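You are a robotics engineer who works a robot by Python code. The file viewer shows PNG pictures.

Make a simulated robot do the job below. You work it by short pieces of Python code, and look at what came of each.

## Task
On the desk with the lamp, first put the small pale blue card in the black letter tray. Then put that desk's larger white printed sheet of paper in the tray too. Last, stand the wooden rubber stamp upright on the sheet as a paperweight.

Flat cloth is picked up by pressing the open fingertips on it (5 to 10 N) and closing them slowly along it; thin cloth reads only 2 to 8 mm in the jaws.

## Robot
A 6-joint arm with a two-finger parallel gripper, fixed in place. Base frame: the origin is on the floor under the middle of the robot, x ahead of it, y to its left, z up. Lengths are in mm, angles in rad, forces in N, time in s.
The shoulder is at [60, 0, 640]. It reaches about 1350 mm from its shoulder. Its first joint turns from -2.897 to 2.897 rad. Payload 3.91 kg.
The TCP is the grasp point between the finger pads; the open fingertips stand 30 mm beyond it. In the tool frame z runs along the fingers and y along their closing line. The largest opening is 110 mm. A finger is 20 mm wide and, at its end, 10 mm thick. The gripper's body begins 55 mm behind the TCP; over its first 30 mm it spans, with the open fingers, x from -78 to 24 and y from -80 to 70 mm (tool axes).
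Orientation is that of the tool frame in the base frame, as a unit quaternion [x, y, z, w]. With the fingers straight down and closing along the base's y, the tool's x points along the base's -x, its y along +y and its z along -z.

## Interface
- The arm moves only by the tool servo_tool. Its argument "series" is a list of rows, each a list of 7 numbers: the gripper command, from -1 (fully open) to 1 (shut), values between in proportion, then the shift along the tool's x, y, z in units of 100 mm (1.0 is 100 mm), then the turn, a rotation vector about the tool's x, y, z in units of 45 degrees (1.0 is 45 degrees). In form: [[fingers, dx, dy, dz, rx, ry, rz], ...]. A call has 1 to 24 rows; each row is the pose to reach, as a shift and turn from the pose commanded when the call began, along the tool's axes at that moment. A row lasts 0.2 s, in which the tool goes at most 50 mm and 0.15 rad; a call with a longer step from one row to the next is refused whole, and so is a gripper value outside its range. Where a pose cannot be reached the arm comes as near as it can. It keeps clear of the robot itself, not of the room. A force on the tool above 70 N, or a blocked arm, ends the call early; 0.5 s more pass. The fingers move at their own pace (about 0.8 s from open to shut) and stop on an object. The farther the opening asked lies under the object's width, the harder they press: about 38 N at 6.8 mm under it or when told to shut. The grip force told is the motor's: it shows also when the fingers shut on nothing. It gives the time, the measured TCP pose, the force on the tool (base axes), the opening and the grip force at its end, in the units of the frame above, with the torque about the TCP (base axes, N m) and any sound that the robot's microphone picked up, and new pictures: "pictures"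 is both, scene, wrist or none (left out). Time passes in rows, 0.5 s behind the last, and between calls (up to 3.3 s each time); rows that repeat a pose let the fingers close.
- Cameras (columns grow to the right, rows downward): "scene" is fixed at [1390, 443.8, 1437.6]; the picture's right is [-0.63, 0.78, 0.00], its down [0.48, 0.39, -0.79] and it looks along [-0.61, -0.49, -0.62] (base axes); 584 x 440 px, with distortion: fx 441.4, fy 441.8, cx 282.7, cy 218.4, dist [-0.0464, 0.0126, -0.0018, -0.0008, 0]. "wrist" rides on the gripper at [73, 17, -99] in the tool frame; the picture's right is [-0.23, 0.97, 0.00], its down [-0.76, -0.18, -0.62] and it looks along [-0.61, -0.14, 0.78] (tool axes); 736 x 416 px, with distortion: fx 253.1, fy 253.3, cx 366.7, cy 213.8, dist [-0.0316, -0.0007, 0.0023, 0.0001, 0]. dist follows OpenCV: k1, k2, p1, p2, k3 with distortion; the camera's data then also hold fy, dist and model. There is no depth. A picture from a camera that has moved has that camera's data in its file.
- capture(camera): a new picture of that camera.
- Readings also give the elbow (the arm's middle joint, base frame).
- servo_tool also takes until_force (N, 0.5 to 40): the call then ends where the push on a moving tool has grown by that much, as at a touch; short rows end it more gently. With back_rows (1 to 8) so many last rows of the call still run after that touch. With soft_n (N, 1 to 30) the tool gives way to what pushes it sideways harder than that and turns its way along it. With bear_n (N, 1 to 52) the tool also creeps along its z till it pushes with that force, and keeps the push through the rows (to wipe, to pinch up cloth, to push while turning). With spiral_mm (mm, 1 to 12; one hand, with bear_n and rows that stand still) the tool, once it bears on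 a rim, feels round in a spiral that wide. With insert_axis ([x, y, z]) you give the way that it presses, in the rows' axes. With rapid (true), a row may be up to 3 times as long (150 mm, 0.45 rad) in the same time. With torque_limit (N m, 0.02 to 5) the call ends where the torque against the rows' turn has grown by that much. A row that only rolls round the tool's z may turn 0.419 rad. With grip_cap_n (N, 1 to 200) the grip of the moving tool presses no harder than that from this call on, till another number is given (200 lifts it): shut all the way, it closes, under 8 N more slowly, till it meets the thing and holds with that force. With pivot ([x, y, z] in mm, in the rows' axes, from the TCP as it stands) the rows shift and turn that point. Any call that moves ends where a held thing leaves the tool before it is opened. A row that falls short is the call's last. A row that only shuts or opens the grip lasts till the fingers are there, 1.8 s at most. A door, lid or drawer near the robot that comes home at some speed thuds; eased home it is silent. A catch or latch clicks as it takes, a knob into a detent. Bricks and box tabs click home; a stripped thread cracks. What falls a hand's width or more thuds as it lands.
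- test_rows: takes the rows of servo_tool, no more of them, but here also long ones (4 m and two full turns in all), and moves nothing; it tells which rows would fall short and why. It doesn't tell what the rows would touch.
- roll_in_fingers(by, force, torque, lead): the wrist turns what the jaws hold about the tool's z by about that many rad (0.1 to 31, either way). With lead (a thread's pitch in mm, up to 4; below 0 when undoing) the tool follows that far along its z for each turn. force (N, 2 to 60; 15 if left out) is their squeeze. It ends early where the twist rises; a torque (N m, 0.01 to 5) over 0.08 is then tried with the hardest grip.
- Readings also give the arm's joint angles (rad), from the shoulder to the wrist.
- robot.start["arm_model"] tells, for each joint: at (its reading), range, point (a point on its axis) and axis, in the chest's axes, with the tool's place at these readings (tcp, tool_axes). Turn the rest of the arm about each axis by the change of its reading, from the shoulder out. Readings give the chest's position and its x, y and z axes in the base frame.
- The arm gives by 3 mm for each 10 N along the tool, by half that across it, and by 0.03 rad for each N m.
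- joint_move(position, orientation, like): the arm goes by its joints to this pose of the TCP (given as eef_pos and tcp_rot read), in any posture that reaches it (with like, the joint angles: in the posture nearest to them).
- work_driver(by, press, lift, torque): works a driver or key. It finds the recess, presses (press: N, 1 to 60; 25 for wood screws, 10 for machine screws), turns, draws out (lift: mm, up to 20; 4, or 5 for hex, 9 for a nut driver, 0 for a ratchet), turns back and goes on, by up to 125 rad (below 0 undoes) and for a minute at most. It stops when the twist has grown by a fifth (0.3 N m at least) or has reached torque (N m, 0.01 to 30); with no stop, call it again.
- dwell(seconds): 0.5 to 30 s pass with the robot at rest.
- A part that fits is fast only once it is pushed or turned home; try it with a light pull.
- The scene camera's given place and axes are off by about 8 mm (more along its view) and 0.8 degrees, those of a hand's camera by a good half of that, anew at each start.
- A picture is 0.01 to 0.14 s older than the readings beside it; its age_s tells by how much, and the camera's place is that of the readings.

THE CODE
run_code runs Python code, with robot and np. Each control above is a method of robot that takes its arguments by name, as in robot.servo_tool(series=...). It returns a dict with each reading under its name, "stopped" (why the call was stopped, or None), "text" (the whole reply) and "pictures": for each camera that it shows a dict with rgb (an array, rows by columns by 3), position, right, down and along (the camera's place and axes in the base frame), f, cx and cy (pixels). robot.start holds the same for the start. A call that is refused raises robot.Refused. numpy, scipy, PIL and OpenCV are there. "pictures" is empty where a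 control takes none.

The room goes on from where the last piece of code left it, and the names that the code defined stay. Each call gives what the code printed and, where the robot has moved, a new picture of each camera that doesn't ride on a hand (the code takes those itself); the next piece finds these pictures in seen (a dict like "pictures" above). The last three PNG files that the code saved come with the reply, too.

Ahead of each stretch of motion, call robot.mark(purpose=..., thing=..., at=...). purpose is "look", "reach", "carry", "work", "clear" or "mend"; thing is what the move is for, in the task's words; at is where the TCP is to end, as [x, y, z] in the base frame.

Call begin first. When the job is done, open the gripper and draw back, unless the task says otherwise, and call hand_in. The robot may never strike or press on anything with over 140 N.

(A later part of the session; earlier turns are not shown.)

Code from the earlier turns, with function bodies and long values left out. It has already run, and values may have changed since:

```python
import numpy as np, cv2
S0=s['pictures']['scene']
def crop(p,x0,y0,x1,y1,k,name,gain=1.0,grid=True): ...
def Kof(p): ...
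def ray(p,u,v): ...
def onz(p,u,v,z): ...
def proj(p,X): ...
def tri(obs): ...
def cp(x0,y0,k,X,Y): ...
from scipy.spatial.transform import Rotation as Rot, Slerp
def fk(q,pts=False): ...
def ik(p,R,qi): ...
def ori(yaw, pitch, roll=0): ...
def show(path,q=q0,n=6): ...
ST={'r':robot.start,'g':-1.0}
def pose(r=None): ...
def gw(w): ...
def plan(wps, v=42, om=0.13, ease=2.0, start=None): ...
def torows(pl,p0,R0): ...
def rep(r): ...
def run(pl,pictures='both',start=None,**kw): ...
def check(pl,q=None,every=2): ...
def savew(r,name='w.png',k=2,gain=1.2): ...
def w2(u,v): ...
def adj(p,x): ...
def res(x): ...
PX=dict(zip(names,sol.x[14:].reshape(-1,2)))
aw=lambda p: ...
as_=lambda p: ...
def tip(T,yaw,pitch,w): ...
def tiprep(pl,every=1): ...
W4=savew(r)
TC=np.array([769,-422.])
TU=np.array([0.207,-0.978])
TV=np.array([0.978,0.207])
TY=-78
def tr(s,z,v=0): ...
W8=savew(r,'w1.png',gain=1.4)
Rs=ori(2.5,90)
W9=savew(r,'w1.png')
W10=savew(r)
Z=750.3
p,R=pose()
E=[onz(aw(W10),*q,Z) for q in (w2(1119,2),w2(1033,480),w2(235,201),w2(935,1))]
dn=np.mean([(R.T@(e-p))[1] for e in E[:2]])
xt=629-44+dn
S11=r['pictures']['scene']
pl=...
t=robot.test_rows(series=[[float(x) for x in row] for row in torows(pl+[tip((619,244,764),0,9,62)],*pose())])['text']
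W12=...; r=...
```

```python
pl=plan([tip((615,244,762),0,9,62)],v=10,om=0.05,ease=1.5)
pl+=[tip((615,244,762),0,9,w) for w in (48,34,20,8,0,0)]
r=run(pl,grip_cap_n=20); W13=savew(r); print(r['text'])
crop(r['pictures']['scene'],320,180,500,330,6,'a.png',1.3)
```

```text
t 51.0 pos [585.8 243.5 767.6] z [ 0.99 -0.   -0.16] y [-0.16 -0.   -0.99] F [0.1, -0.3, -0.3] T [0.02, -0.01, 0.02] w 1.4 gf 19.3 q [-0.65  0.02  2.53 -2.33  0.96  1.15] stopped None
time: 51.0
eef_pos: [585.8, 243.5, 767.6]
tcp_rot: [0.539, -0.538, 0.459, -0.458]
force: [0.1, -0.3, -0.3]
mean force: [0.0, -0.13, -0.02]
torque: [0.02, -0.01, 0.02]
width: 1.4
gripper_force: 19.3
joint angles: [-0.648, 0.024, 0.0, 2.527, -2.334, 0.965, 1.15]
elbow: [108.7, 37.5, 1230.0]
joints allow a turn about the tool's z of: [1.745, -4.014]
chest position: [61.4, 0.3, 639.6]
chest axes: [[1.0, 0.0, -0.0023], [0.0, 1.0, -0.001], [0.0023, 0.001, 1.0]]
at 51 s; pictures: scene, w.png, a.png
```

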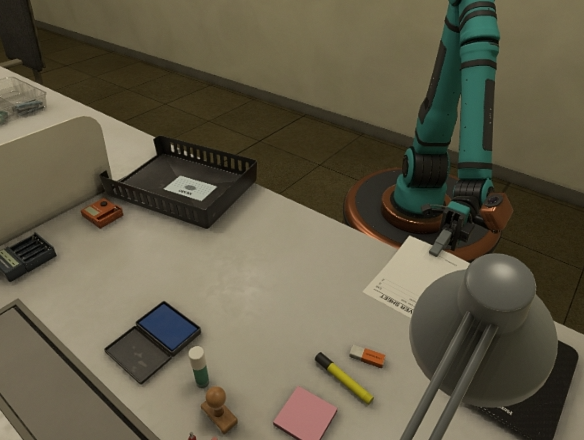

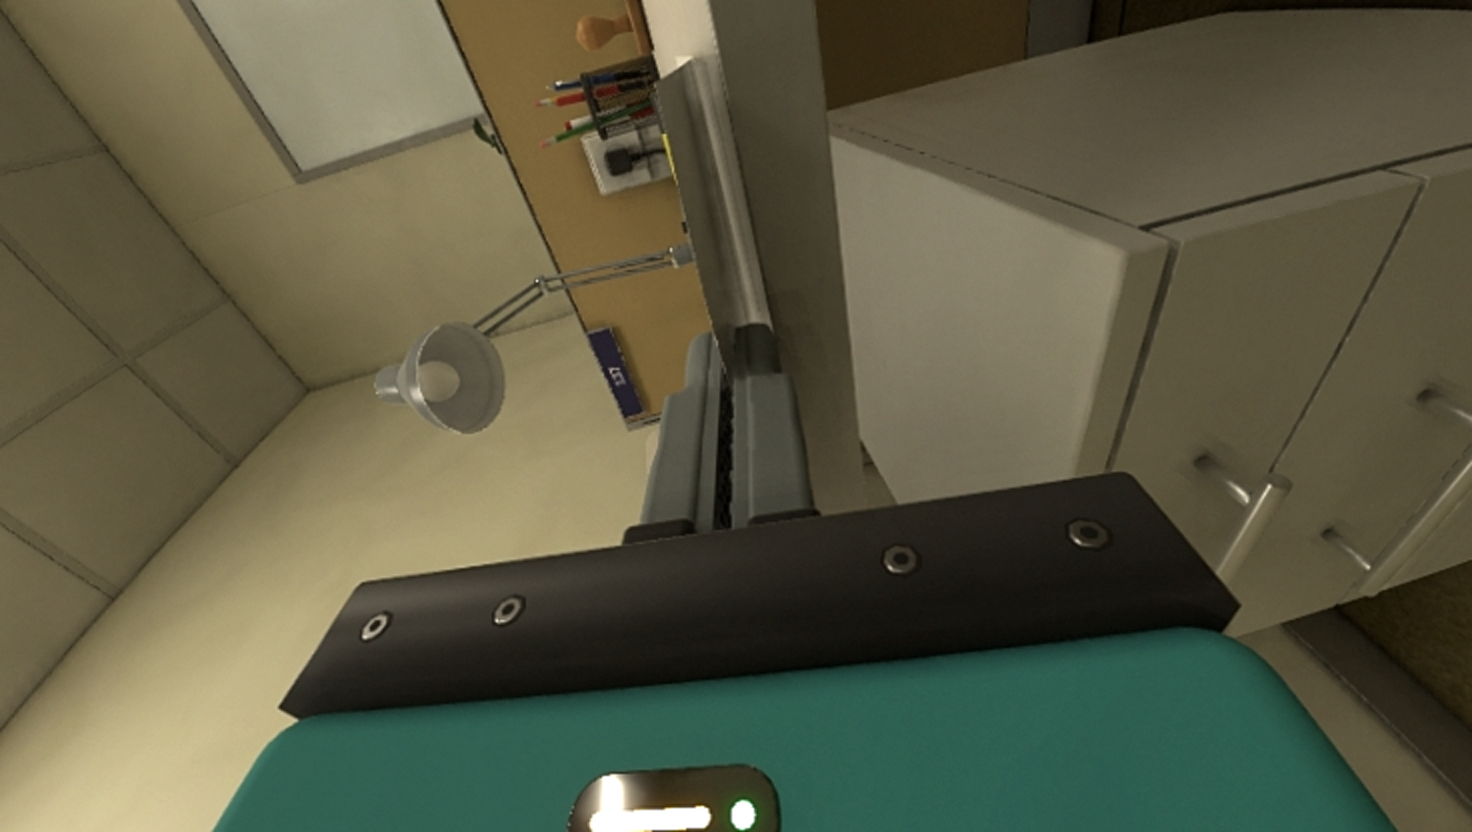

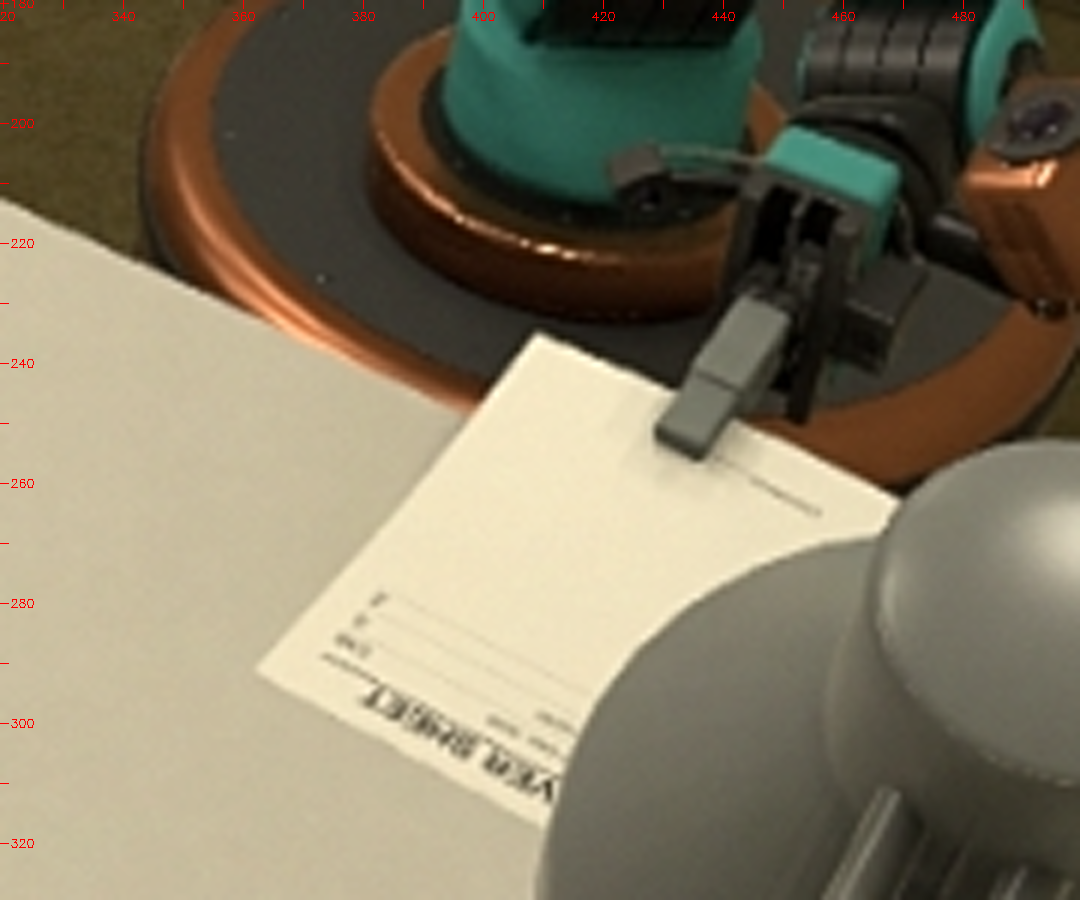

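```python
pl=plan([tip((618,238,850),-2,11,0),tip((645,150,965),-17,14,0),tip((690,-60,1005),-45,17,0)],v=32,om=0.09,ease=3)
check(pl,every=3)
robot.mark(purpose='carry',thing='larger white printed sheet of paper',at=[750,-330,830])
r=run(pl); W14=savew(r); S14=r['pictures']['scene']
crop(S14,150,40,400,290,4,'a.png',1.3)
```

```text
18 rows
0 [586. 243. 773.] 1.0 [-0.64  0.02  2.52 -2.33  0.96  1.14] 
3 [588. 240. 842.] 1.0 [-0.64 -0.1   2.45 -2.17  0.83  0.93] 
6 [600. 210. 924.] 1.0 [-0.61 -0.19  2.34 -1.88  0.77  0.62] 
9 [622. 144. 979.] 1.0 [-0.51 -0.22  2.24 -1.65  0.82  0.39] 
12 [ 645.   61. 1004.] 1.0 [-0.37 -0.2   2.17 -1.54  0.88  0.3 ] 
15 [ 665.  -20. 1013.] 1.0 [-0.24 -0.16  2.12 -1.48  0.92  0.26] 
17 [ 670.  -40. 1014.] 1.0 [-0.2  -0.15  2.1  -1.47  0.93  0.26] 
max joint step 0.10682517928048751
t 55.0 pos [ 668.6  -41.8 1013. ] z [ 0.67 -0.68 -0.29] y [-0.2   0.21 -0.96] F [-0.1, 0.1, 0.1] T [-0.01, 0.01, 0.03] w 1.4 gf 19.0 q [-0.21 -0.16  2.1  -1.47  0.94  0.27] stopped None
at 55 s; pictures: scene, w.png, a.png
```

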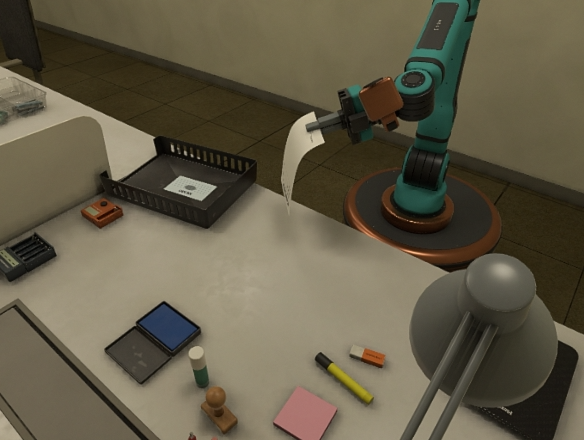

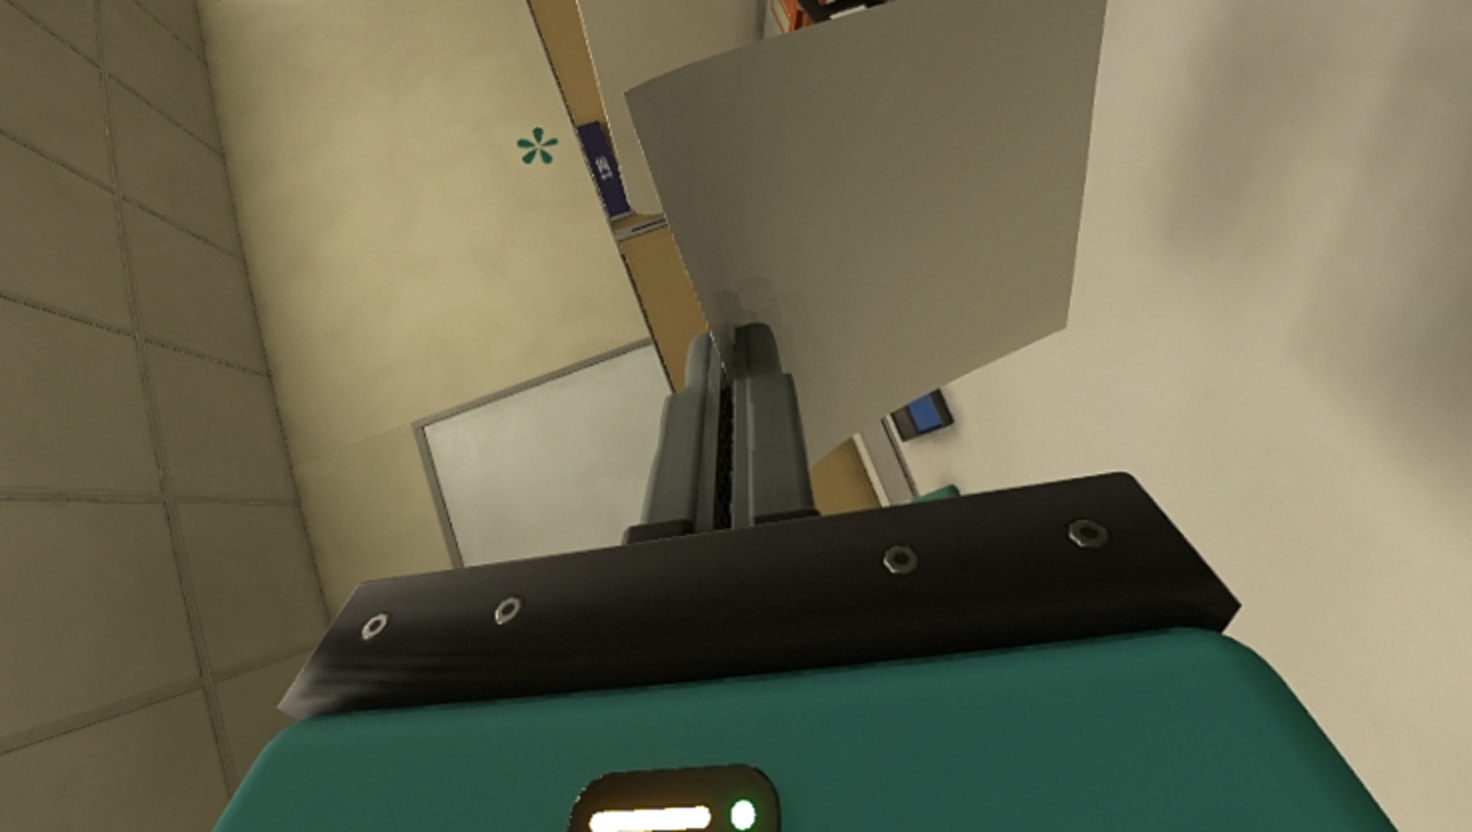

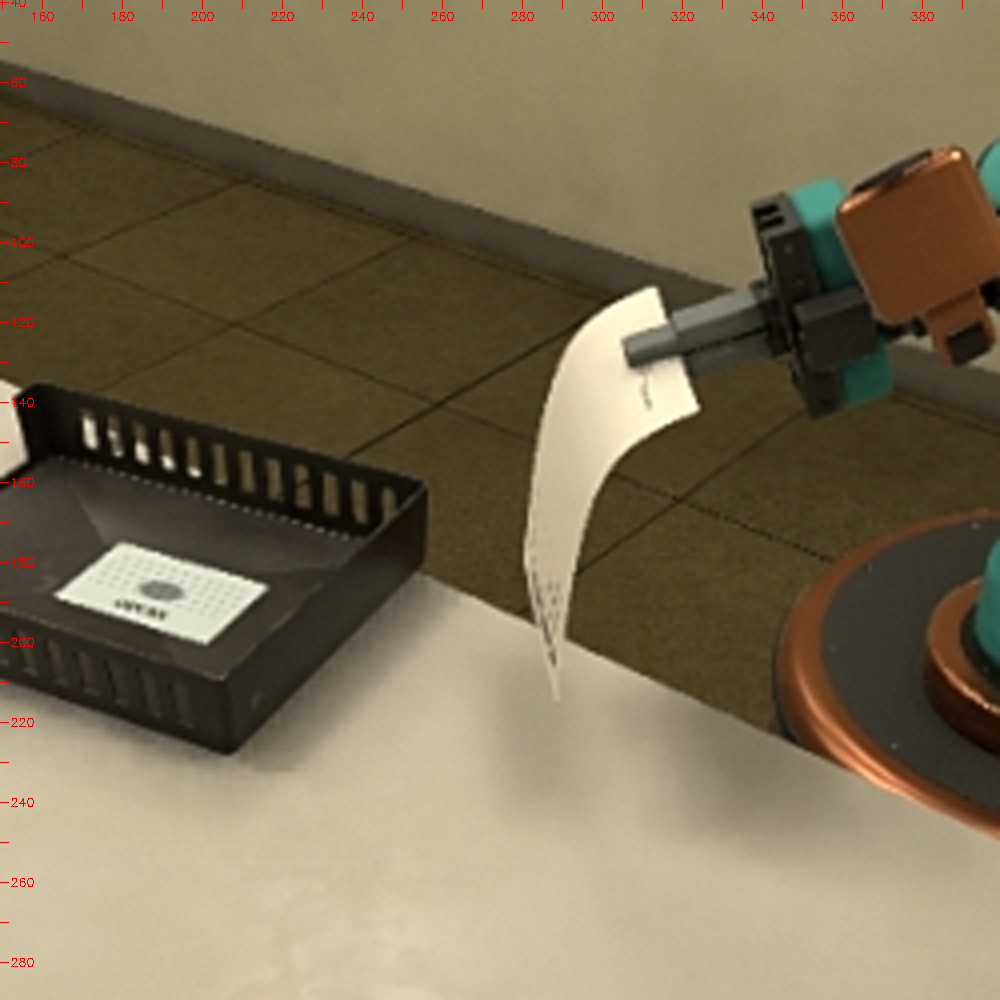

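```python
p,R=pose(); T=p+30*R[:,2]; h=R[:,2].copy(); h[2]=0; h/=np.linalg.norm(h); l=np.array([-h[1],h[0],0])
def loc(X): return np.round([(X-T)@h,(X-T)@l,(X-T)[2]],1)
X,e=tri([(as_(S14),*cp(150,40,4,558,703)),(aw(W14),*w2(1066,328))]); print(loc(X),e)
X,e=tri([(as_(S14),*cp(150,40,4,656,286)),(aw(W14),*w2(625,93))]); print(loc(X),e)
def onpl(cam,uv,lat):
    o,d=ray(cam,*uv); return o+d*((lat-(o-T)@l)/(d@l))
print([loc(onpl(aw(W14),w2(*q),74)) for q in [(1066,328),(945,383),(860,430),(812,465)]])
print([loc(onpl(aw(W14),w2(*q),-74)) for q in [(625,93),(690,64),(760,41),(895,1)]])
```

```text
[  44.9   73.3 -168.1] [0.6, 0.6]
[-27.7 -71.6  11.9] [0.6, 0.6]
[array([  46.5,   74. , -169.1]), array([ 40.7,  74. , -97.2]), array([ 31.8,  74. , -48.6]), array([ 22.4,  74. , -21.3])]
[array([-96.9, -74. ,  19.2]), array([-75.4, -74. ,  10.6]), array([-64.7, -74. ,   0.1]), array([-51.6, -74. , -24.2])]
at 55 s; pictures: none, as the robot has not moved
```

```python
pl=plan([tip(tr(-140,1006,-6),-71,17,0),tip(tr(30,980),-77,17,0),tip(tr(92,934),TY,17,0)],v=30,om=0.09,ease=4)
check(pl,every=3)
r=run(pl); W15=savew(r,gain=1.5); S15=r['pictures']['scene']
crop(S15,85,40,285,240,5,'a.png',1.6)
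```

```text
20 rows
0 [ 670.  -45. 1013.] 1.0 [-0.2  -0.15  2.1  -1.47  0.94  0.27] 
3 [ 683.  -99. 1014.] 1.0 [-0.11 -0.1   2.05 -1.45  1.    0.27] 
6 [ 706. -186. 1015.] 1.0 [ 0.02 -0.01  1.96 -1.43  1.05  0.27] 
9 [ 728. -272. 1015.] 1.0 [ 0.14  0.07  1.87 -1.43  1.04  0.26] 
12 [ 752. -357. 1005.] 1.0 [ 0.26  0.15  1.79 -1.45  0.99  0.25] 
15 [ 773. -440.  981.] 1.0 [ 0.36  0.25  1.71 -1.48  0.94  0.27] 
18 [ 782. -481.  945.] 1.0 [ 0.4   0.31  1.69 -1.52  0.9   0.32] 
19 [ 782. -484.  943.] 1.0 [ 0.41  0.31  1.69 -1.53  0.9   0.32] 
max joint step 0.043611940951757036
t 60.4 pos [ 782.5 -483.7  943.4] z [ 0.2  -0.93 -0.3 ] y [-0.06  0.29 -0.95] F [0.2, 1.2, -0.3] T [-0.02, 0.0, -0.01] w 1.4 gf 19.4 q [ 0.41  0.3   1.7  -1.52  0.9   0.32] stopped None
at 60 s; pictures: scene, w.png, a.png
```

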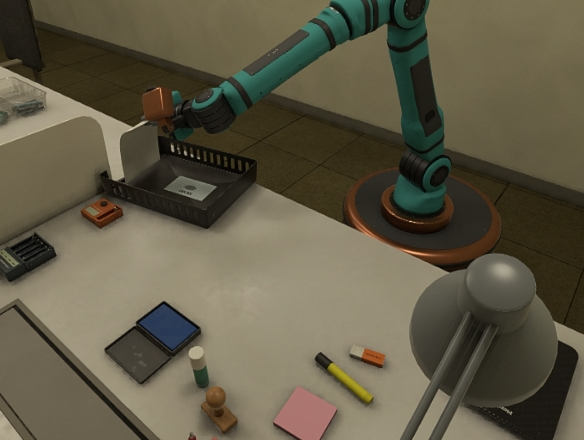

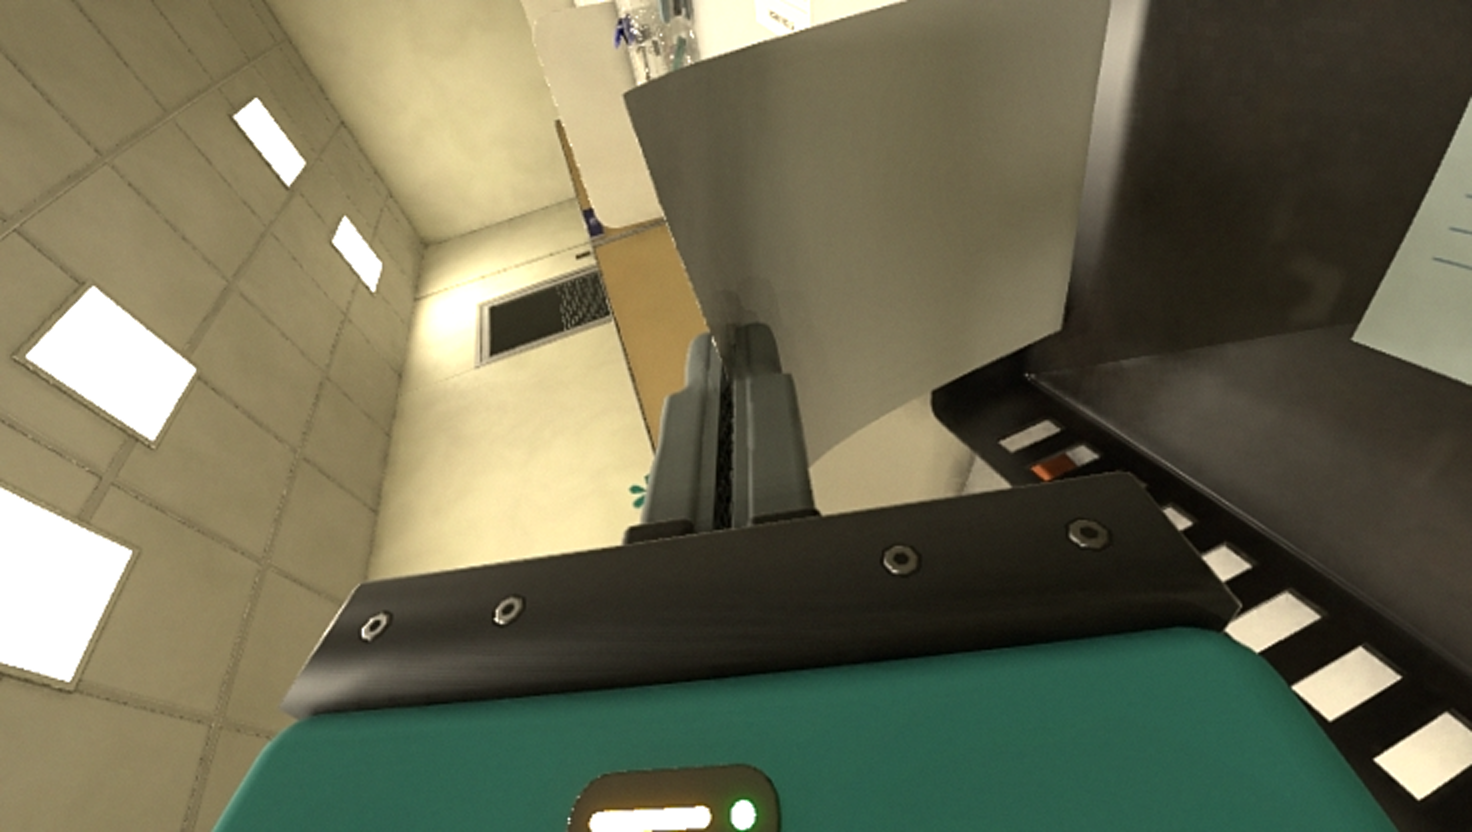

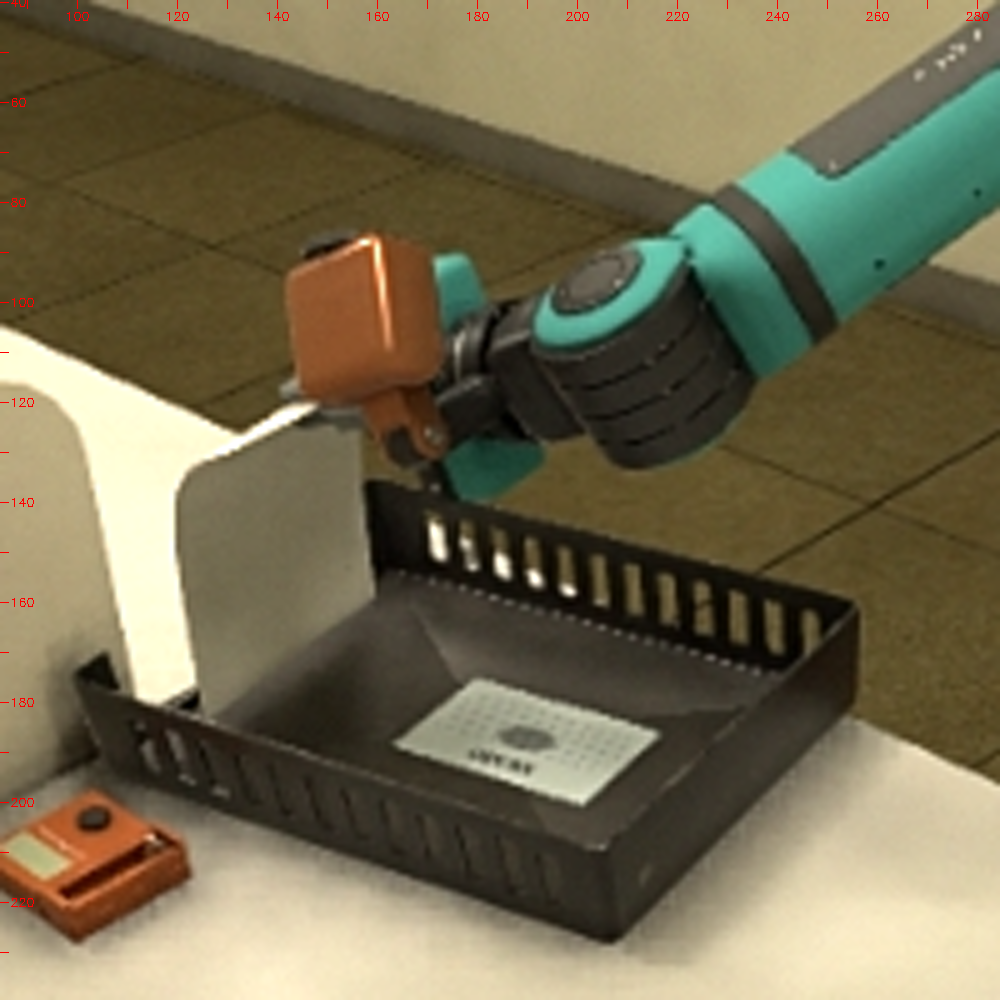

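```python
pl=plan([tip(tr(86,921),TY,18,0),tip(tr(50,905),TY,25,0),tip(tr(13,876),TY,34,0),tip(tr(-12,846),TY,42,0),tip(tr(-29,814),TY,47,0)],v=13,om=0.06,ease=2)
print(len(pl))
for p,R,g in pl[-5:]: print(np.round([((p+R@o)[:2]-TC)@TU for o in ([0,70,-55],[0,70,-85])]),np.round([(p+R@o)[2] for o in ([0,70,-55],[0,70,-85])]))
r=run(pl); W16=savew(r,gain=1.3); S16=r['pictures']['scene']
crop(S16,85,70,285,240,6,'a.png',1.5)
```

```text
15
[-120. -142.] [853. 873.]
[-127. -149.] [846. 866.]
[-133. -154.] [838. 859.]
[-137. -158.] [831. 853.]
[-138. -159.] [828. 850.]
t 63.8 pos [ 759.5 -374.2  835. ] z [ 0.15 -0.68 -0.72] y [-0.15  0.71 -0.69] F [-0.4, -0.1, 0.7] T [0.01, 0.02, 0.01] w 1.4 gf 19.1 q [ 0.34  0.26  1.79 -0.9   0.85 -0.01] stopped None
at 64 s; pictures: scene, w.png, a.png
```

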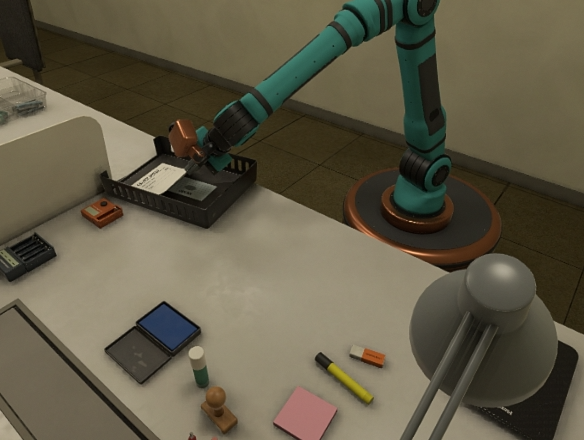

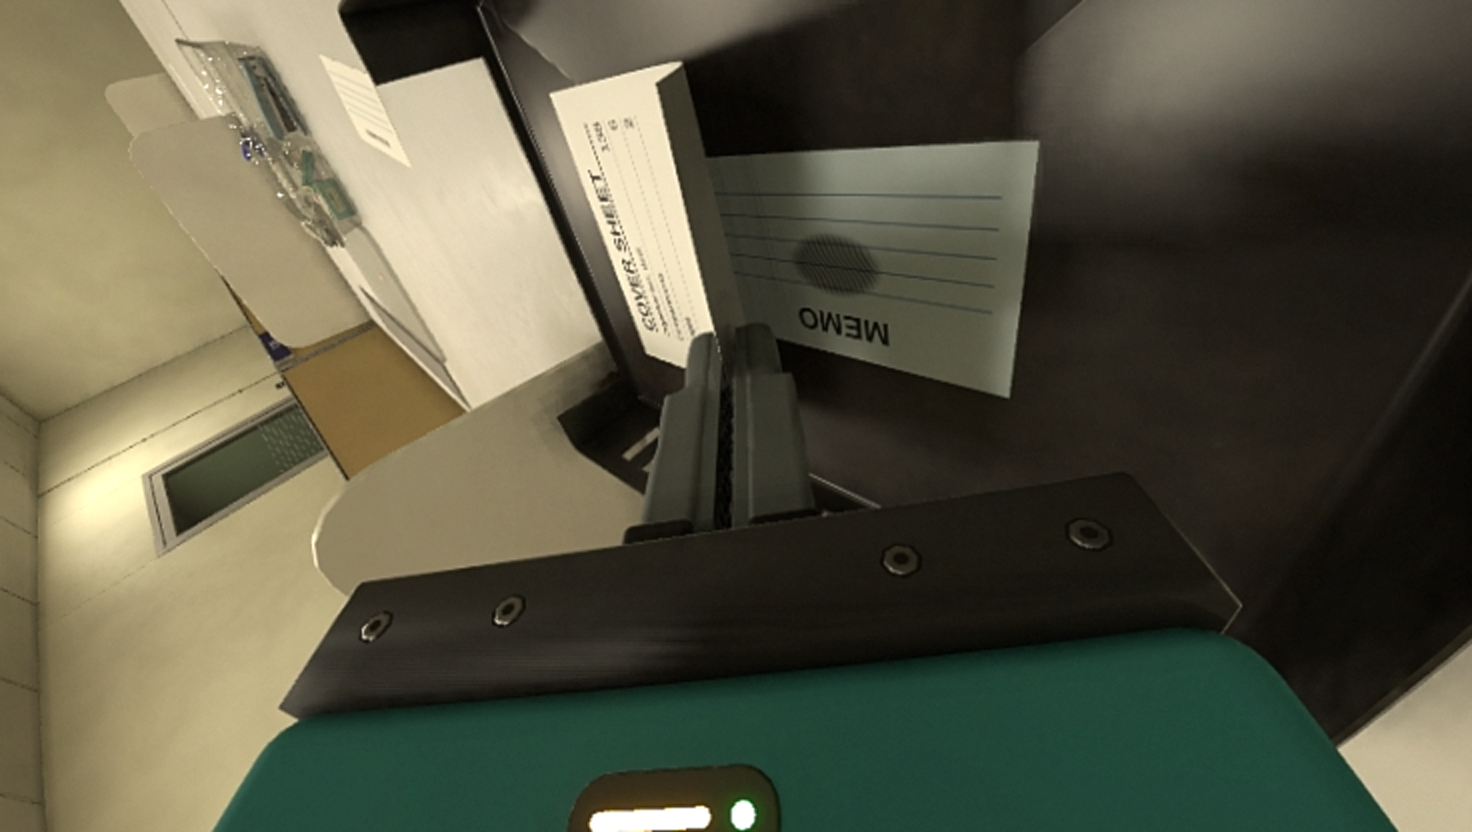

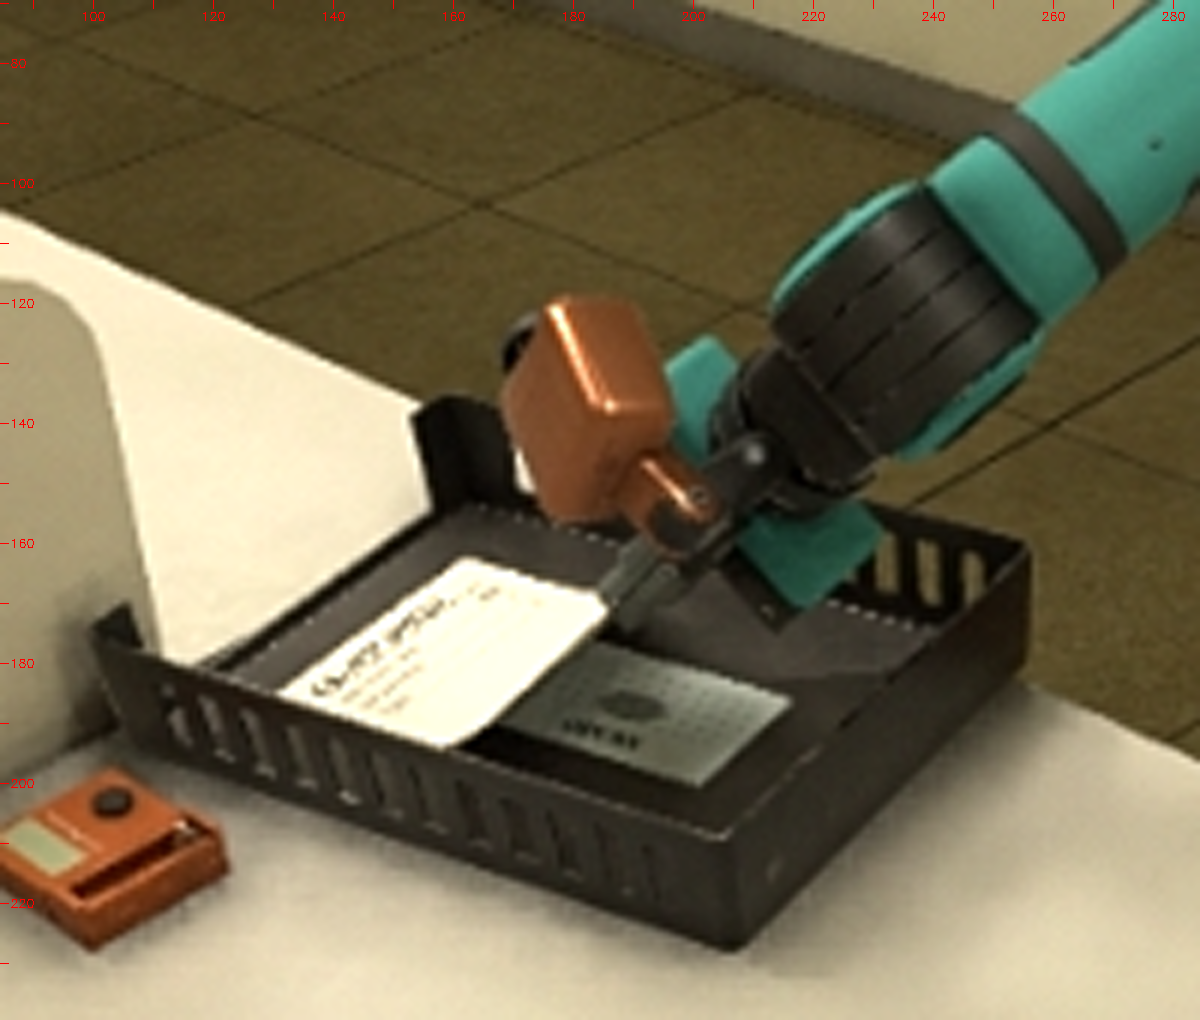

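```python
robot.mark(purpose='clear',thing='larger white printed sheet of paper',at=[757,-362,905])
pl=[tip(tr(-29,814),TY,47,w) for w in (14,32,50,68,86,100)]
st=(pl[-1][0],pl[-1][1]); ST['g']=gw(100)
pl+=plan([tip(tr(-40,812),TY,57,100),tip(tr(-55,876),-76,74,96)],v=20,om=0.07,ease=2,start=st)
for p,R,g in pl[5:]: print(np.round([((p+R@o)[:2]-TC)@TU for o in ([0,50,30],[0,68,8],[0,70,-55])]),np.round([(p+R@o)[2] for o in ([0,50,30],[0,68,8],[0,70,-55])]))
r=run(pl); W17=savew(r,gain=1.2); S17=r['pictures']['scene']
crop(S17,85,70,285,240,6,'a.png',1.5)
```

```text
[ -66.  -94. -138.] [780. 784. 828.]
[ -67.  -95. -139.] [780. 784. 830.]
[ -72. -100. -141.] [781. 787. 834.]
[ -77. -105. -144.] [783. 790. 840.]
[ -83. -110. -145.] [785. 794. 846.]
[ -88. -114. -146.] [792. 803. 857.]
[ -92. -118. -147.] [805. 817. 873.]
[ -97. -121. -147.] [823. 837. 895.]
[-100. -124. -146.] [843. 858. 917.]
[-102. -126. -146.] [857. 873. 933.]
[-103. -126. -146.] [862. 878. 938.]
t 68.3 pos [ 755.2 -359.8  903.5] z [ 0.06 -0.27 -0.96] y [-0.23  0.93 -0.27] F [0.1, -0.2, -0.1] T [-0.01, -0.04, -0.02] w 96.6 gf 0.1 q [ 0.42  0.27  1.55 -0.24  1.15 -0.58] stopped None
at 68 s; pictures: scene, w.png, a.png
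```

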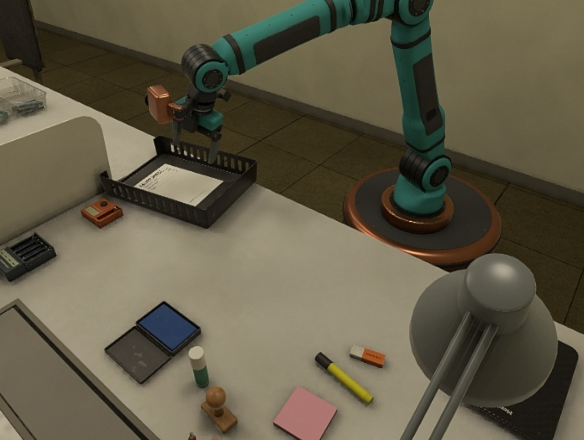

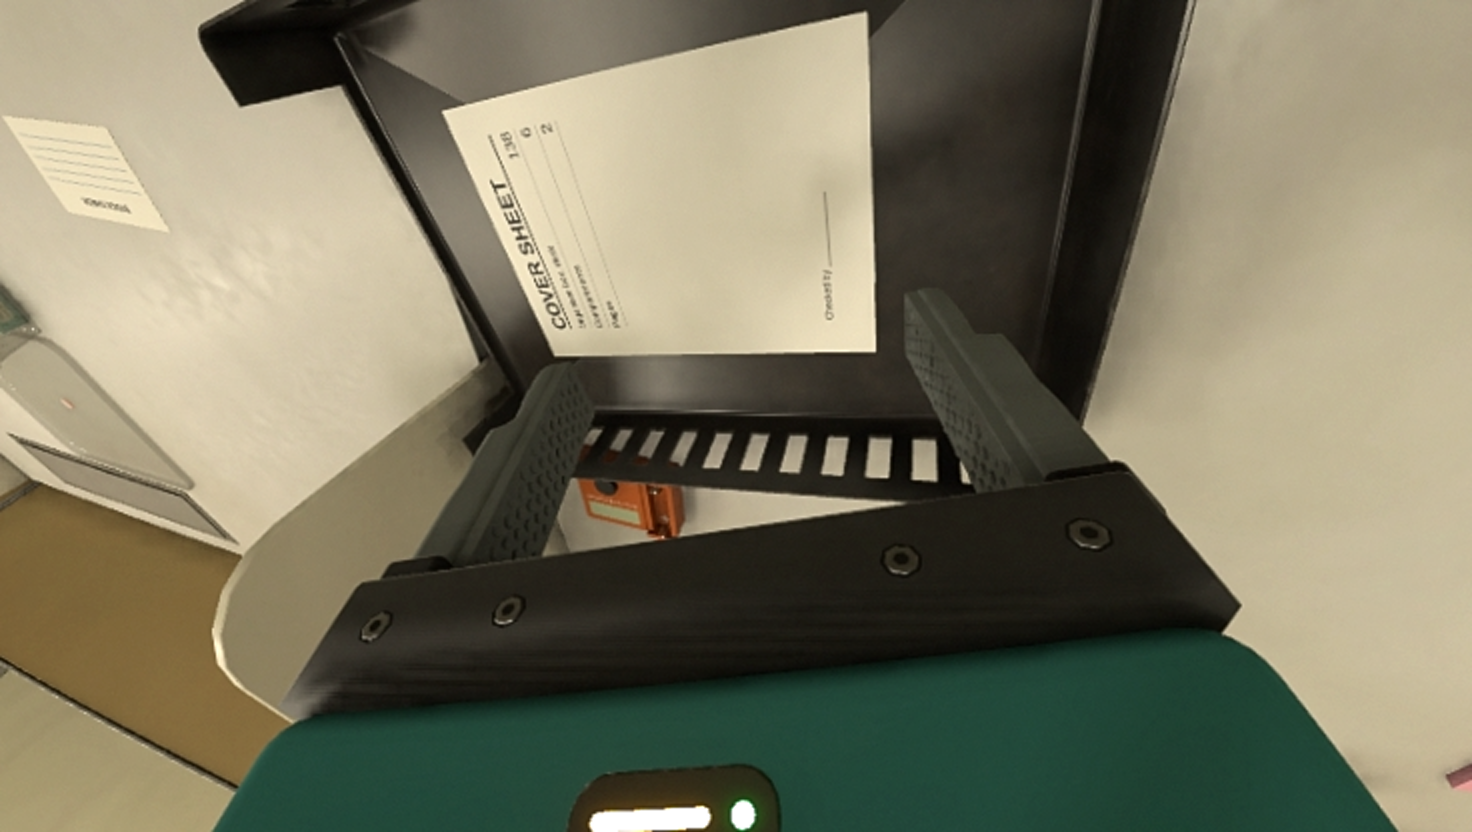

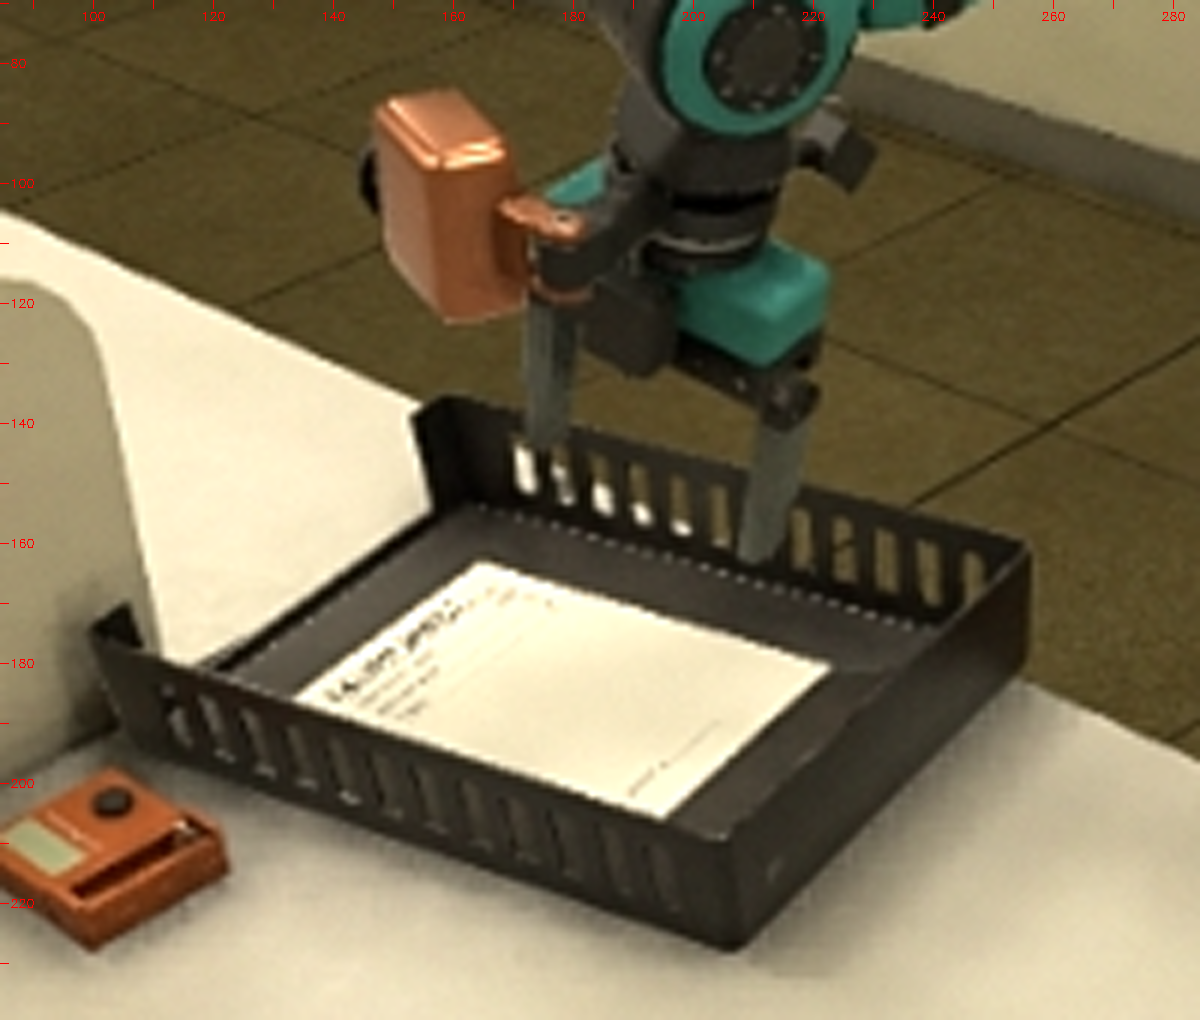

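```python
SH=[onz(aw(W17),*q,757) for q in (w2(442,110),w2(867,11),w2(876,351),w2(556,356))]
print('sheet',[np.round([(X[:2]-TC)@TU,(X[:2]-TC)@TV]) for X in SH],np.mean(SH,0))
crop(W12,220,0,330,100,10,'a.png',1.6)
crop(W13,250,0,360,100,10,'b.png',1.6)
print('knob',tri([(as_(S0),*cp(170,330,10,458,665)),(aw(W12),*w2(534,51)),(aw(W13),*w2(592,33)),(aw(W4),*w2(567,40))]))
for h in (12,16,20): print(h,[onz(as_(S0),*cp(170,330,10,*q),Z+h) for q in ((308,755),(540,1015),(675,897),(490,825))])
print('glue',onz(as_(S0),*cp(170,330,10,325,520),Z),[onz(as_(S0),*cp(170,330,10,263,226),Z+h) for h in (70,80,90)])
print('pen tip',tri([(as_(S0),*cp(170,330,10,213,1030)),(aw(W12),*w2(490,105))]),tri([(as_(S0),*cp(170,330,10,445,1085)),(aw(W12),*w2(478,122))]))
print('lamp',tri([(as_(S0),1450/3,1000/3),(aw(W12),*w2(408,397))]))
```

```text
sheet [array([119., -75.]), array([-87., -73.]), array([-86.,  73.]), array([121.,  71.])] [ 771.91 -438.59  757.  ]
knob (array([1174.26,  131.19,  811.01]), [0.4, 1.9, 0.2, 2.3])
12 [array([1183.89,   99.09,  762.3 ]), array([1191.05,  158.79,  762.3 ]), array([1164.01,  161.94,  762.3 ]), array([1173.82,  130.61,  762.3 ])]
16 [array([1185.11,  101.12,  766.3 ]), array([1192.23,  160.46,  766.3 ]), array([1165.35,  163.59,  766.3 ]), array([1175.11,  132.45,  766.3 ])]
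20 [array([1186.34,  103.14,  770.3 ]), array([1193.41,  162.13,  770.3 ]), array([1166.7 ,  165.24,  770.3 ]), array([1176.39,  134.29,  770.3 ])]
glue [1148.43   63.32  750.3 ] [array([1142.25,   54.2 ,  820.3 ]), array([1146.28,   60.47,  830.3 ]), array([1150.31,   66.74,  840.3 ])]
pen tip (array([1253.59,  171.08,  885.98]), [7.9, 7.9]) (array([1242.91,  194.24,  902.77]), [18.8, 18.8])
lamp (array([1087.92,  425.7 , 1114.68]), [0.5, 0.5])
at 68 s; pictures: a.png, b.png
```

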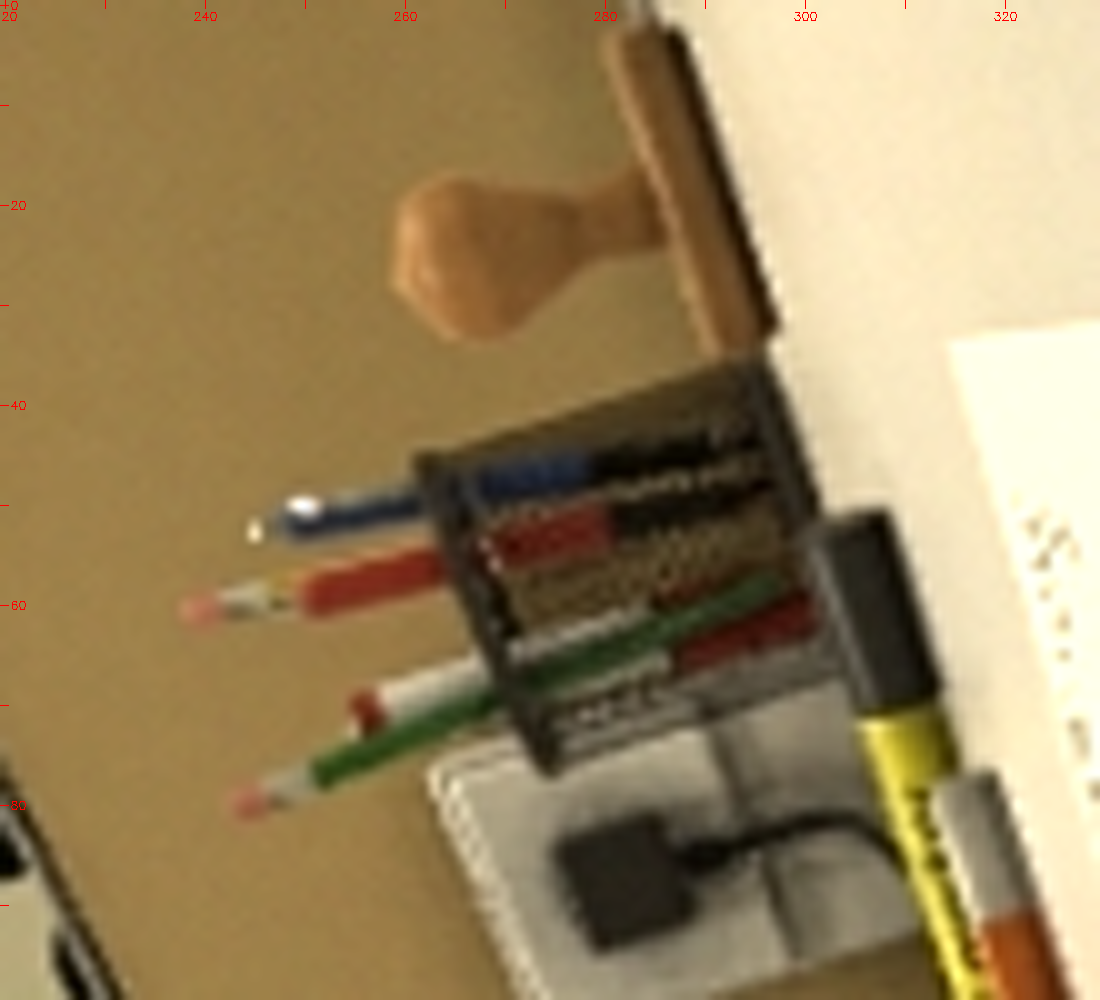

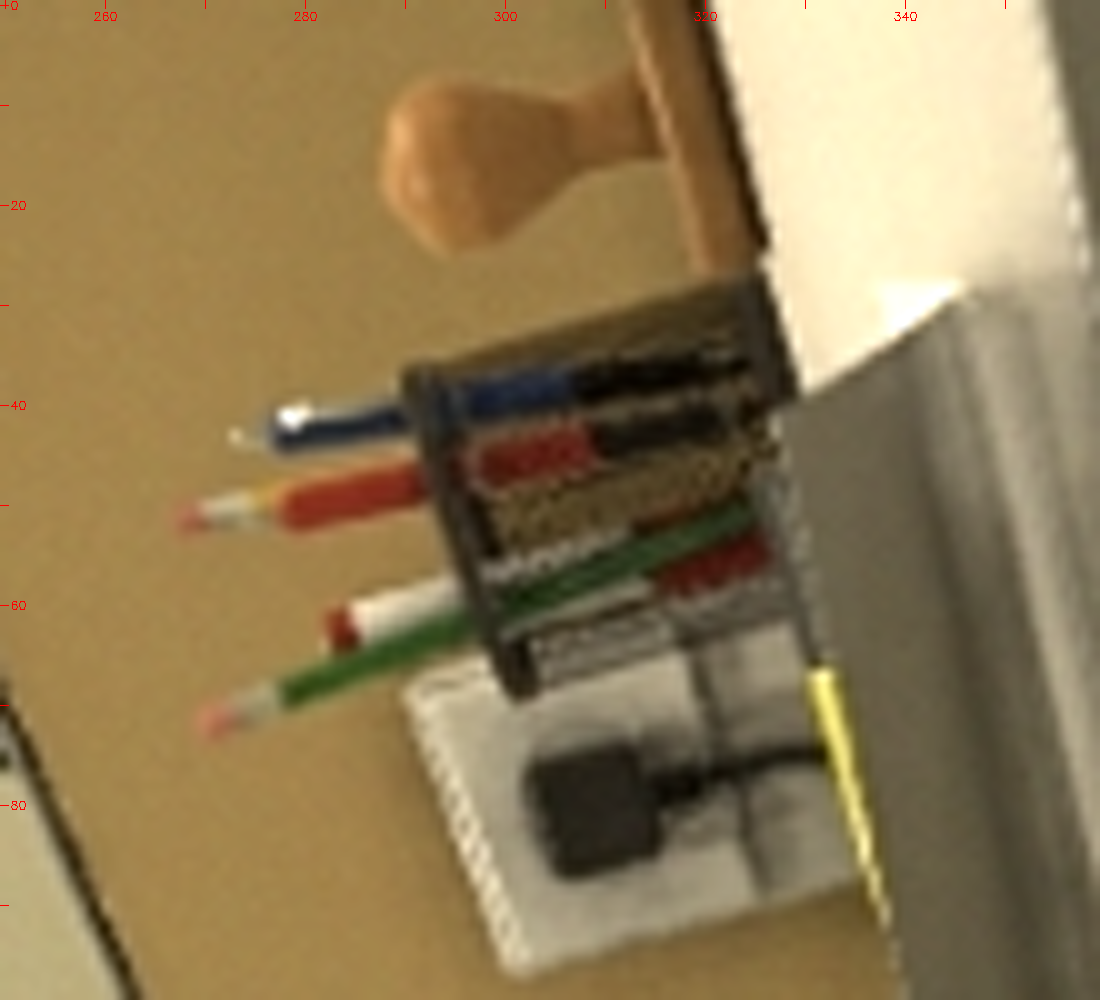

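```python
print('red pen',tri([(as_(S0),*cp(170,330,10,213,1030)),(aw(W12),*cp(220,0,10,268,602))]))
print('green',tri([(as_(S0),*cp(170,330,10,445,1085)),(aw(W12),*cp(220,0,10,240,803))]),'yellow',tri([(as_(S0),*cp(170,330,10,445,1085)),(aw(W12),*cp(220,0,10,195,612))]))
K=np.array([1174.5,131.5,811.]); Rg=ori(-10,55,90); zt=Rg[:,2]; G=K-8*zt
Rm=Slerp([0,1],Rot.from_matrix([pose()[1],Rg]))
pl=plan([((850,-170,935),Rm(0.35).as_matrix(),gw(80)),((1030,95,935),Rm(0.9).as_matrix(),gw(60)),(G-68*zt,Rg,gw(56))],v=42,om=0.1,ease=3)
q=check(pl,every=3); print(ik(G,Rg,q))
print(robot.test_rows(series=[[float(x) for x in row] for row in torows(pl+[(G,Rg,gw(56))],*pose())])['text'])
glue=np.array([1147,62,833.])
print(min(np.linalg.norm(p+R@o-glue) for p,R,g in pl for o in ([0,-40,30],[24,-70,-55],[90,17,-99])))
```

```text
red pen (array([1256.52,  181.53,  893.39]), [1.6, 1.6])
green (array([1250.86,  221.24,  921.3 ]), [1.1, 1.1]) yellow (array([1242.79,  194.17,  902.19]), [18.6, 18.6])
19 rows
0 [ 758. -354.  905.] -0.74 [ 0.41  0.28  1.55 -0.24  1.15 -0.57] 
3 [ 798. -267.  924.] -0.6 [ 0.3   0.26  1.54 -0.19  1.14 -0.41] 
6 [ 857. -158.  935.] -0.44 [ 0.16  0.28  1.49 -0.16  1.08 -0.2 ] 
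9 [917. -48. 935.] -0.29 [ 0.03  0.33  1.44 -0.16  1.    0.04] 
12 [987.  56. 935.] -0.15 [-0.09  0.42  1.32 -0.2   0.92  0.27] 
15 [1083.  123.  910.] -0.05 [-0.16  0.6   1.09 -0.24  0.9   0.41] 
18 [1132.  139.  873.] -0.02 [-0.16  0.71  0.98 -0.25  0.88  0.44] 
max joint step 0.08567481882916228
(array([-0.15,  0.8 ,  0.  ,  0.92, -0.25,  0.85,  0.43]), np.float64(1.722055191788566e-31))
every row is in reach
38.4541623383447
at 68 s; pictures: scene
```

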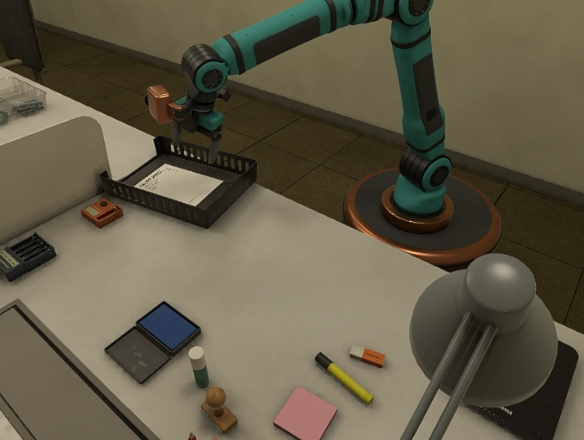

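```python
robot.mark(purpose='reach',thing='wooden rubber stamp',at=[float(x) for x in G])
r=run(pl); W18=savew(r,gain=1.3); S18=r['pictures']['scene']
crop(S18,140,240,340,440,5,'a.png',1.4)
print(proj(aw(W18),[K,[1147,62,833],[1166,163.6,766],[1159,104,766]])*2)
```

```text
t 73.4 pos [1128.   139.5  878.8] z [ 0.57 -0.09 -0.82] y [0.17 0.98 0.01] F [-0.1, -0.6, 0.0] T [0.03, 0.03, 0.0] w 55.9 gf 0.0 q [-0.17  0.68  1.   -0.24  0.88  0.44] stopped None
[[734.21 282.06]
 [535.42 357.92]
 [790.18 141.4 ]
 [640.98 187.2 ]]
at 73 s; pictures: scene, w.png, a.png
```

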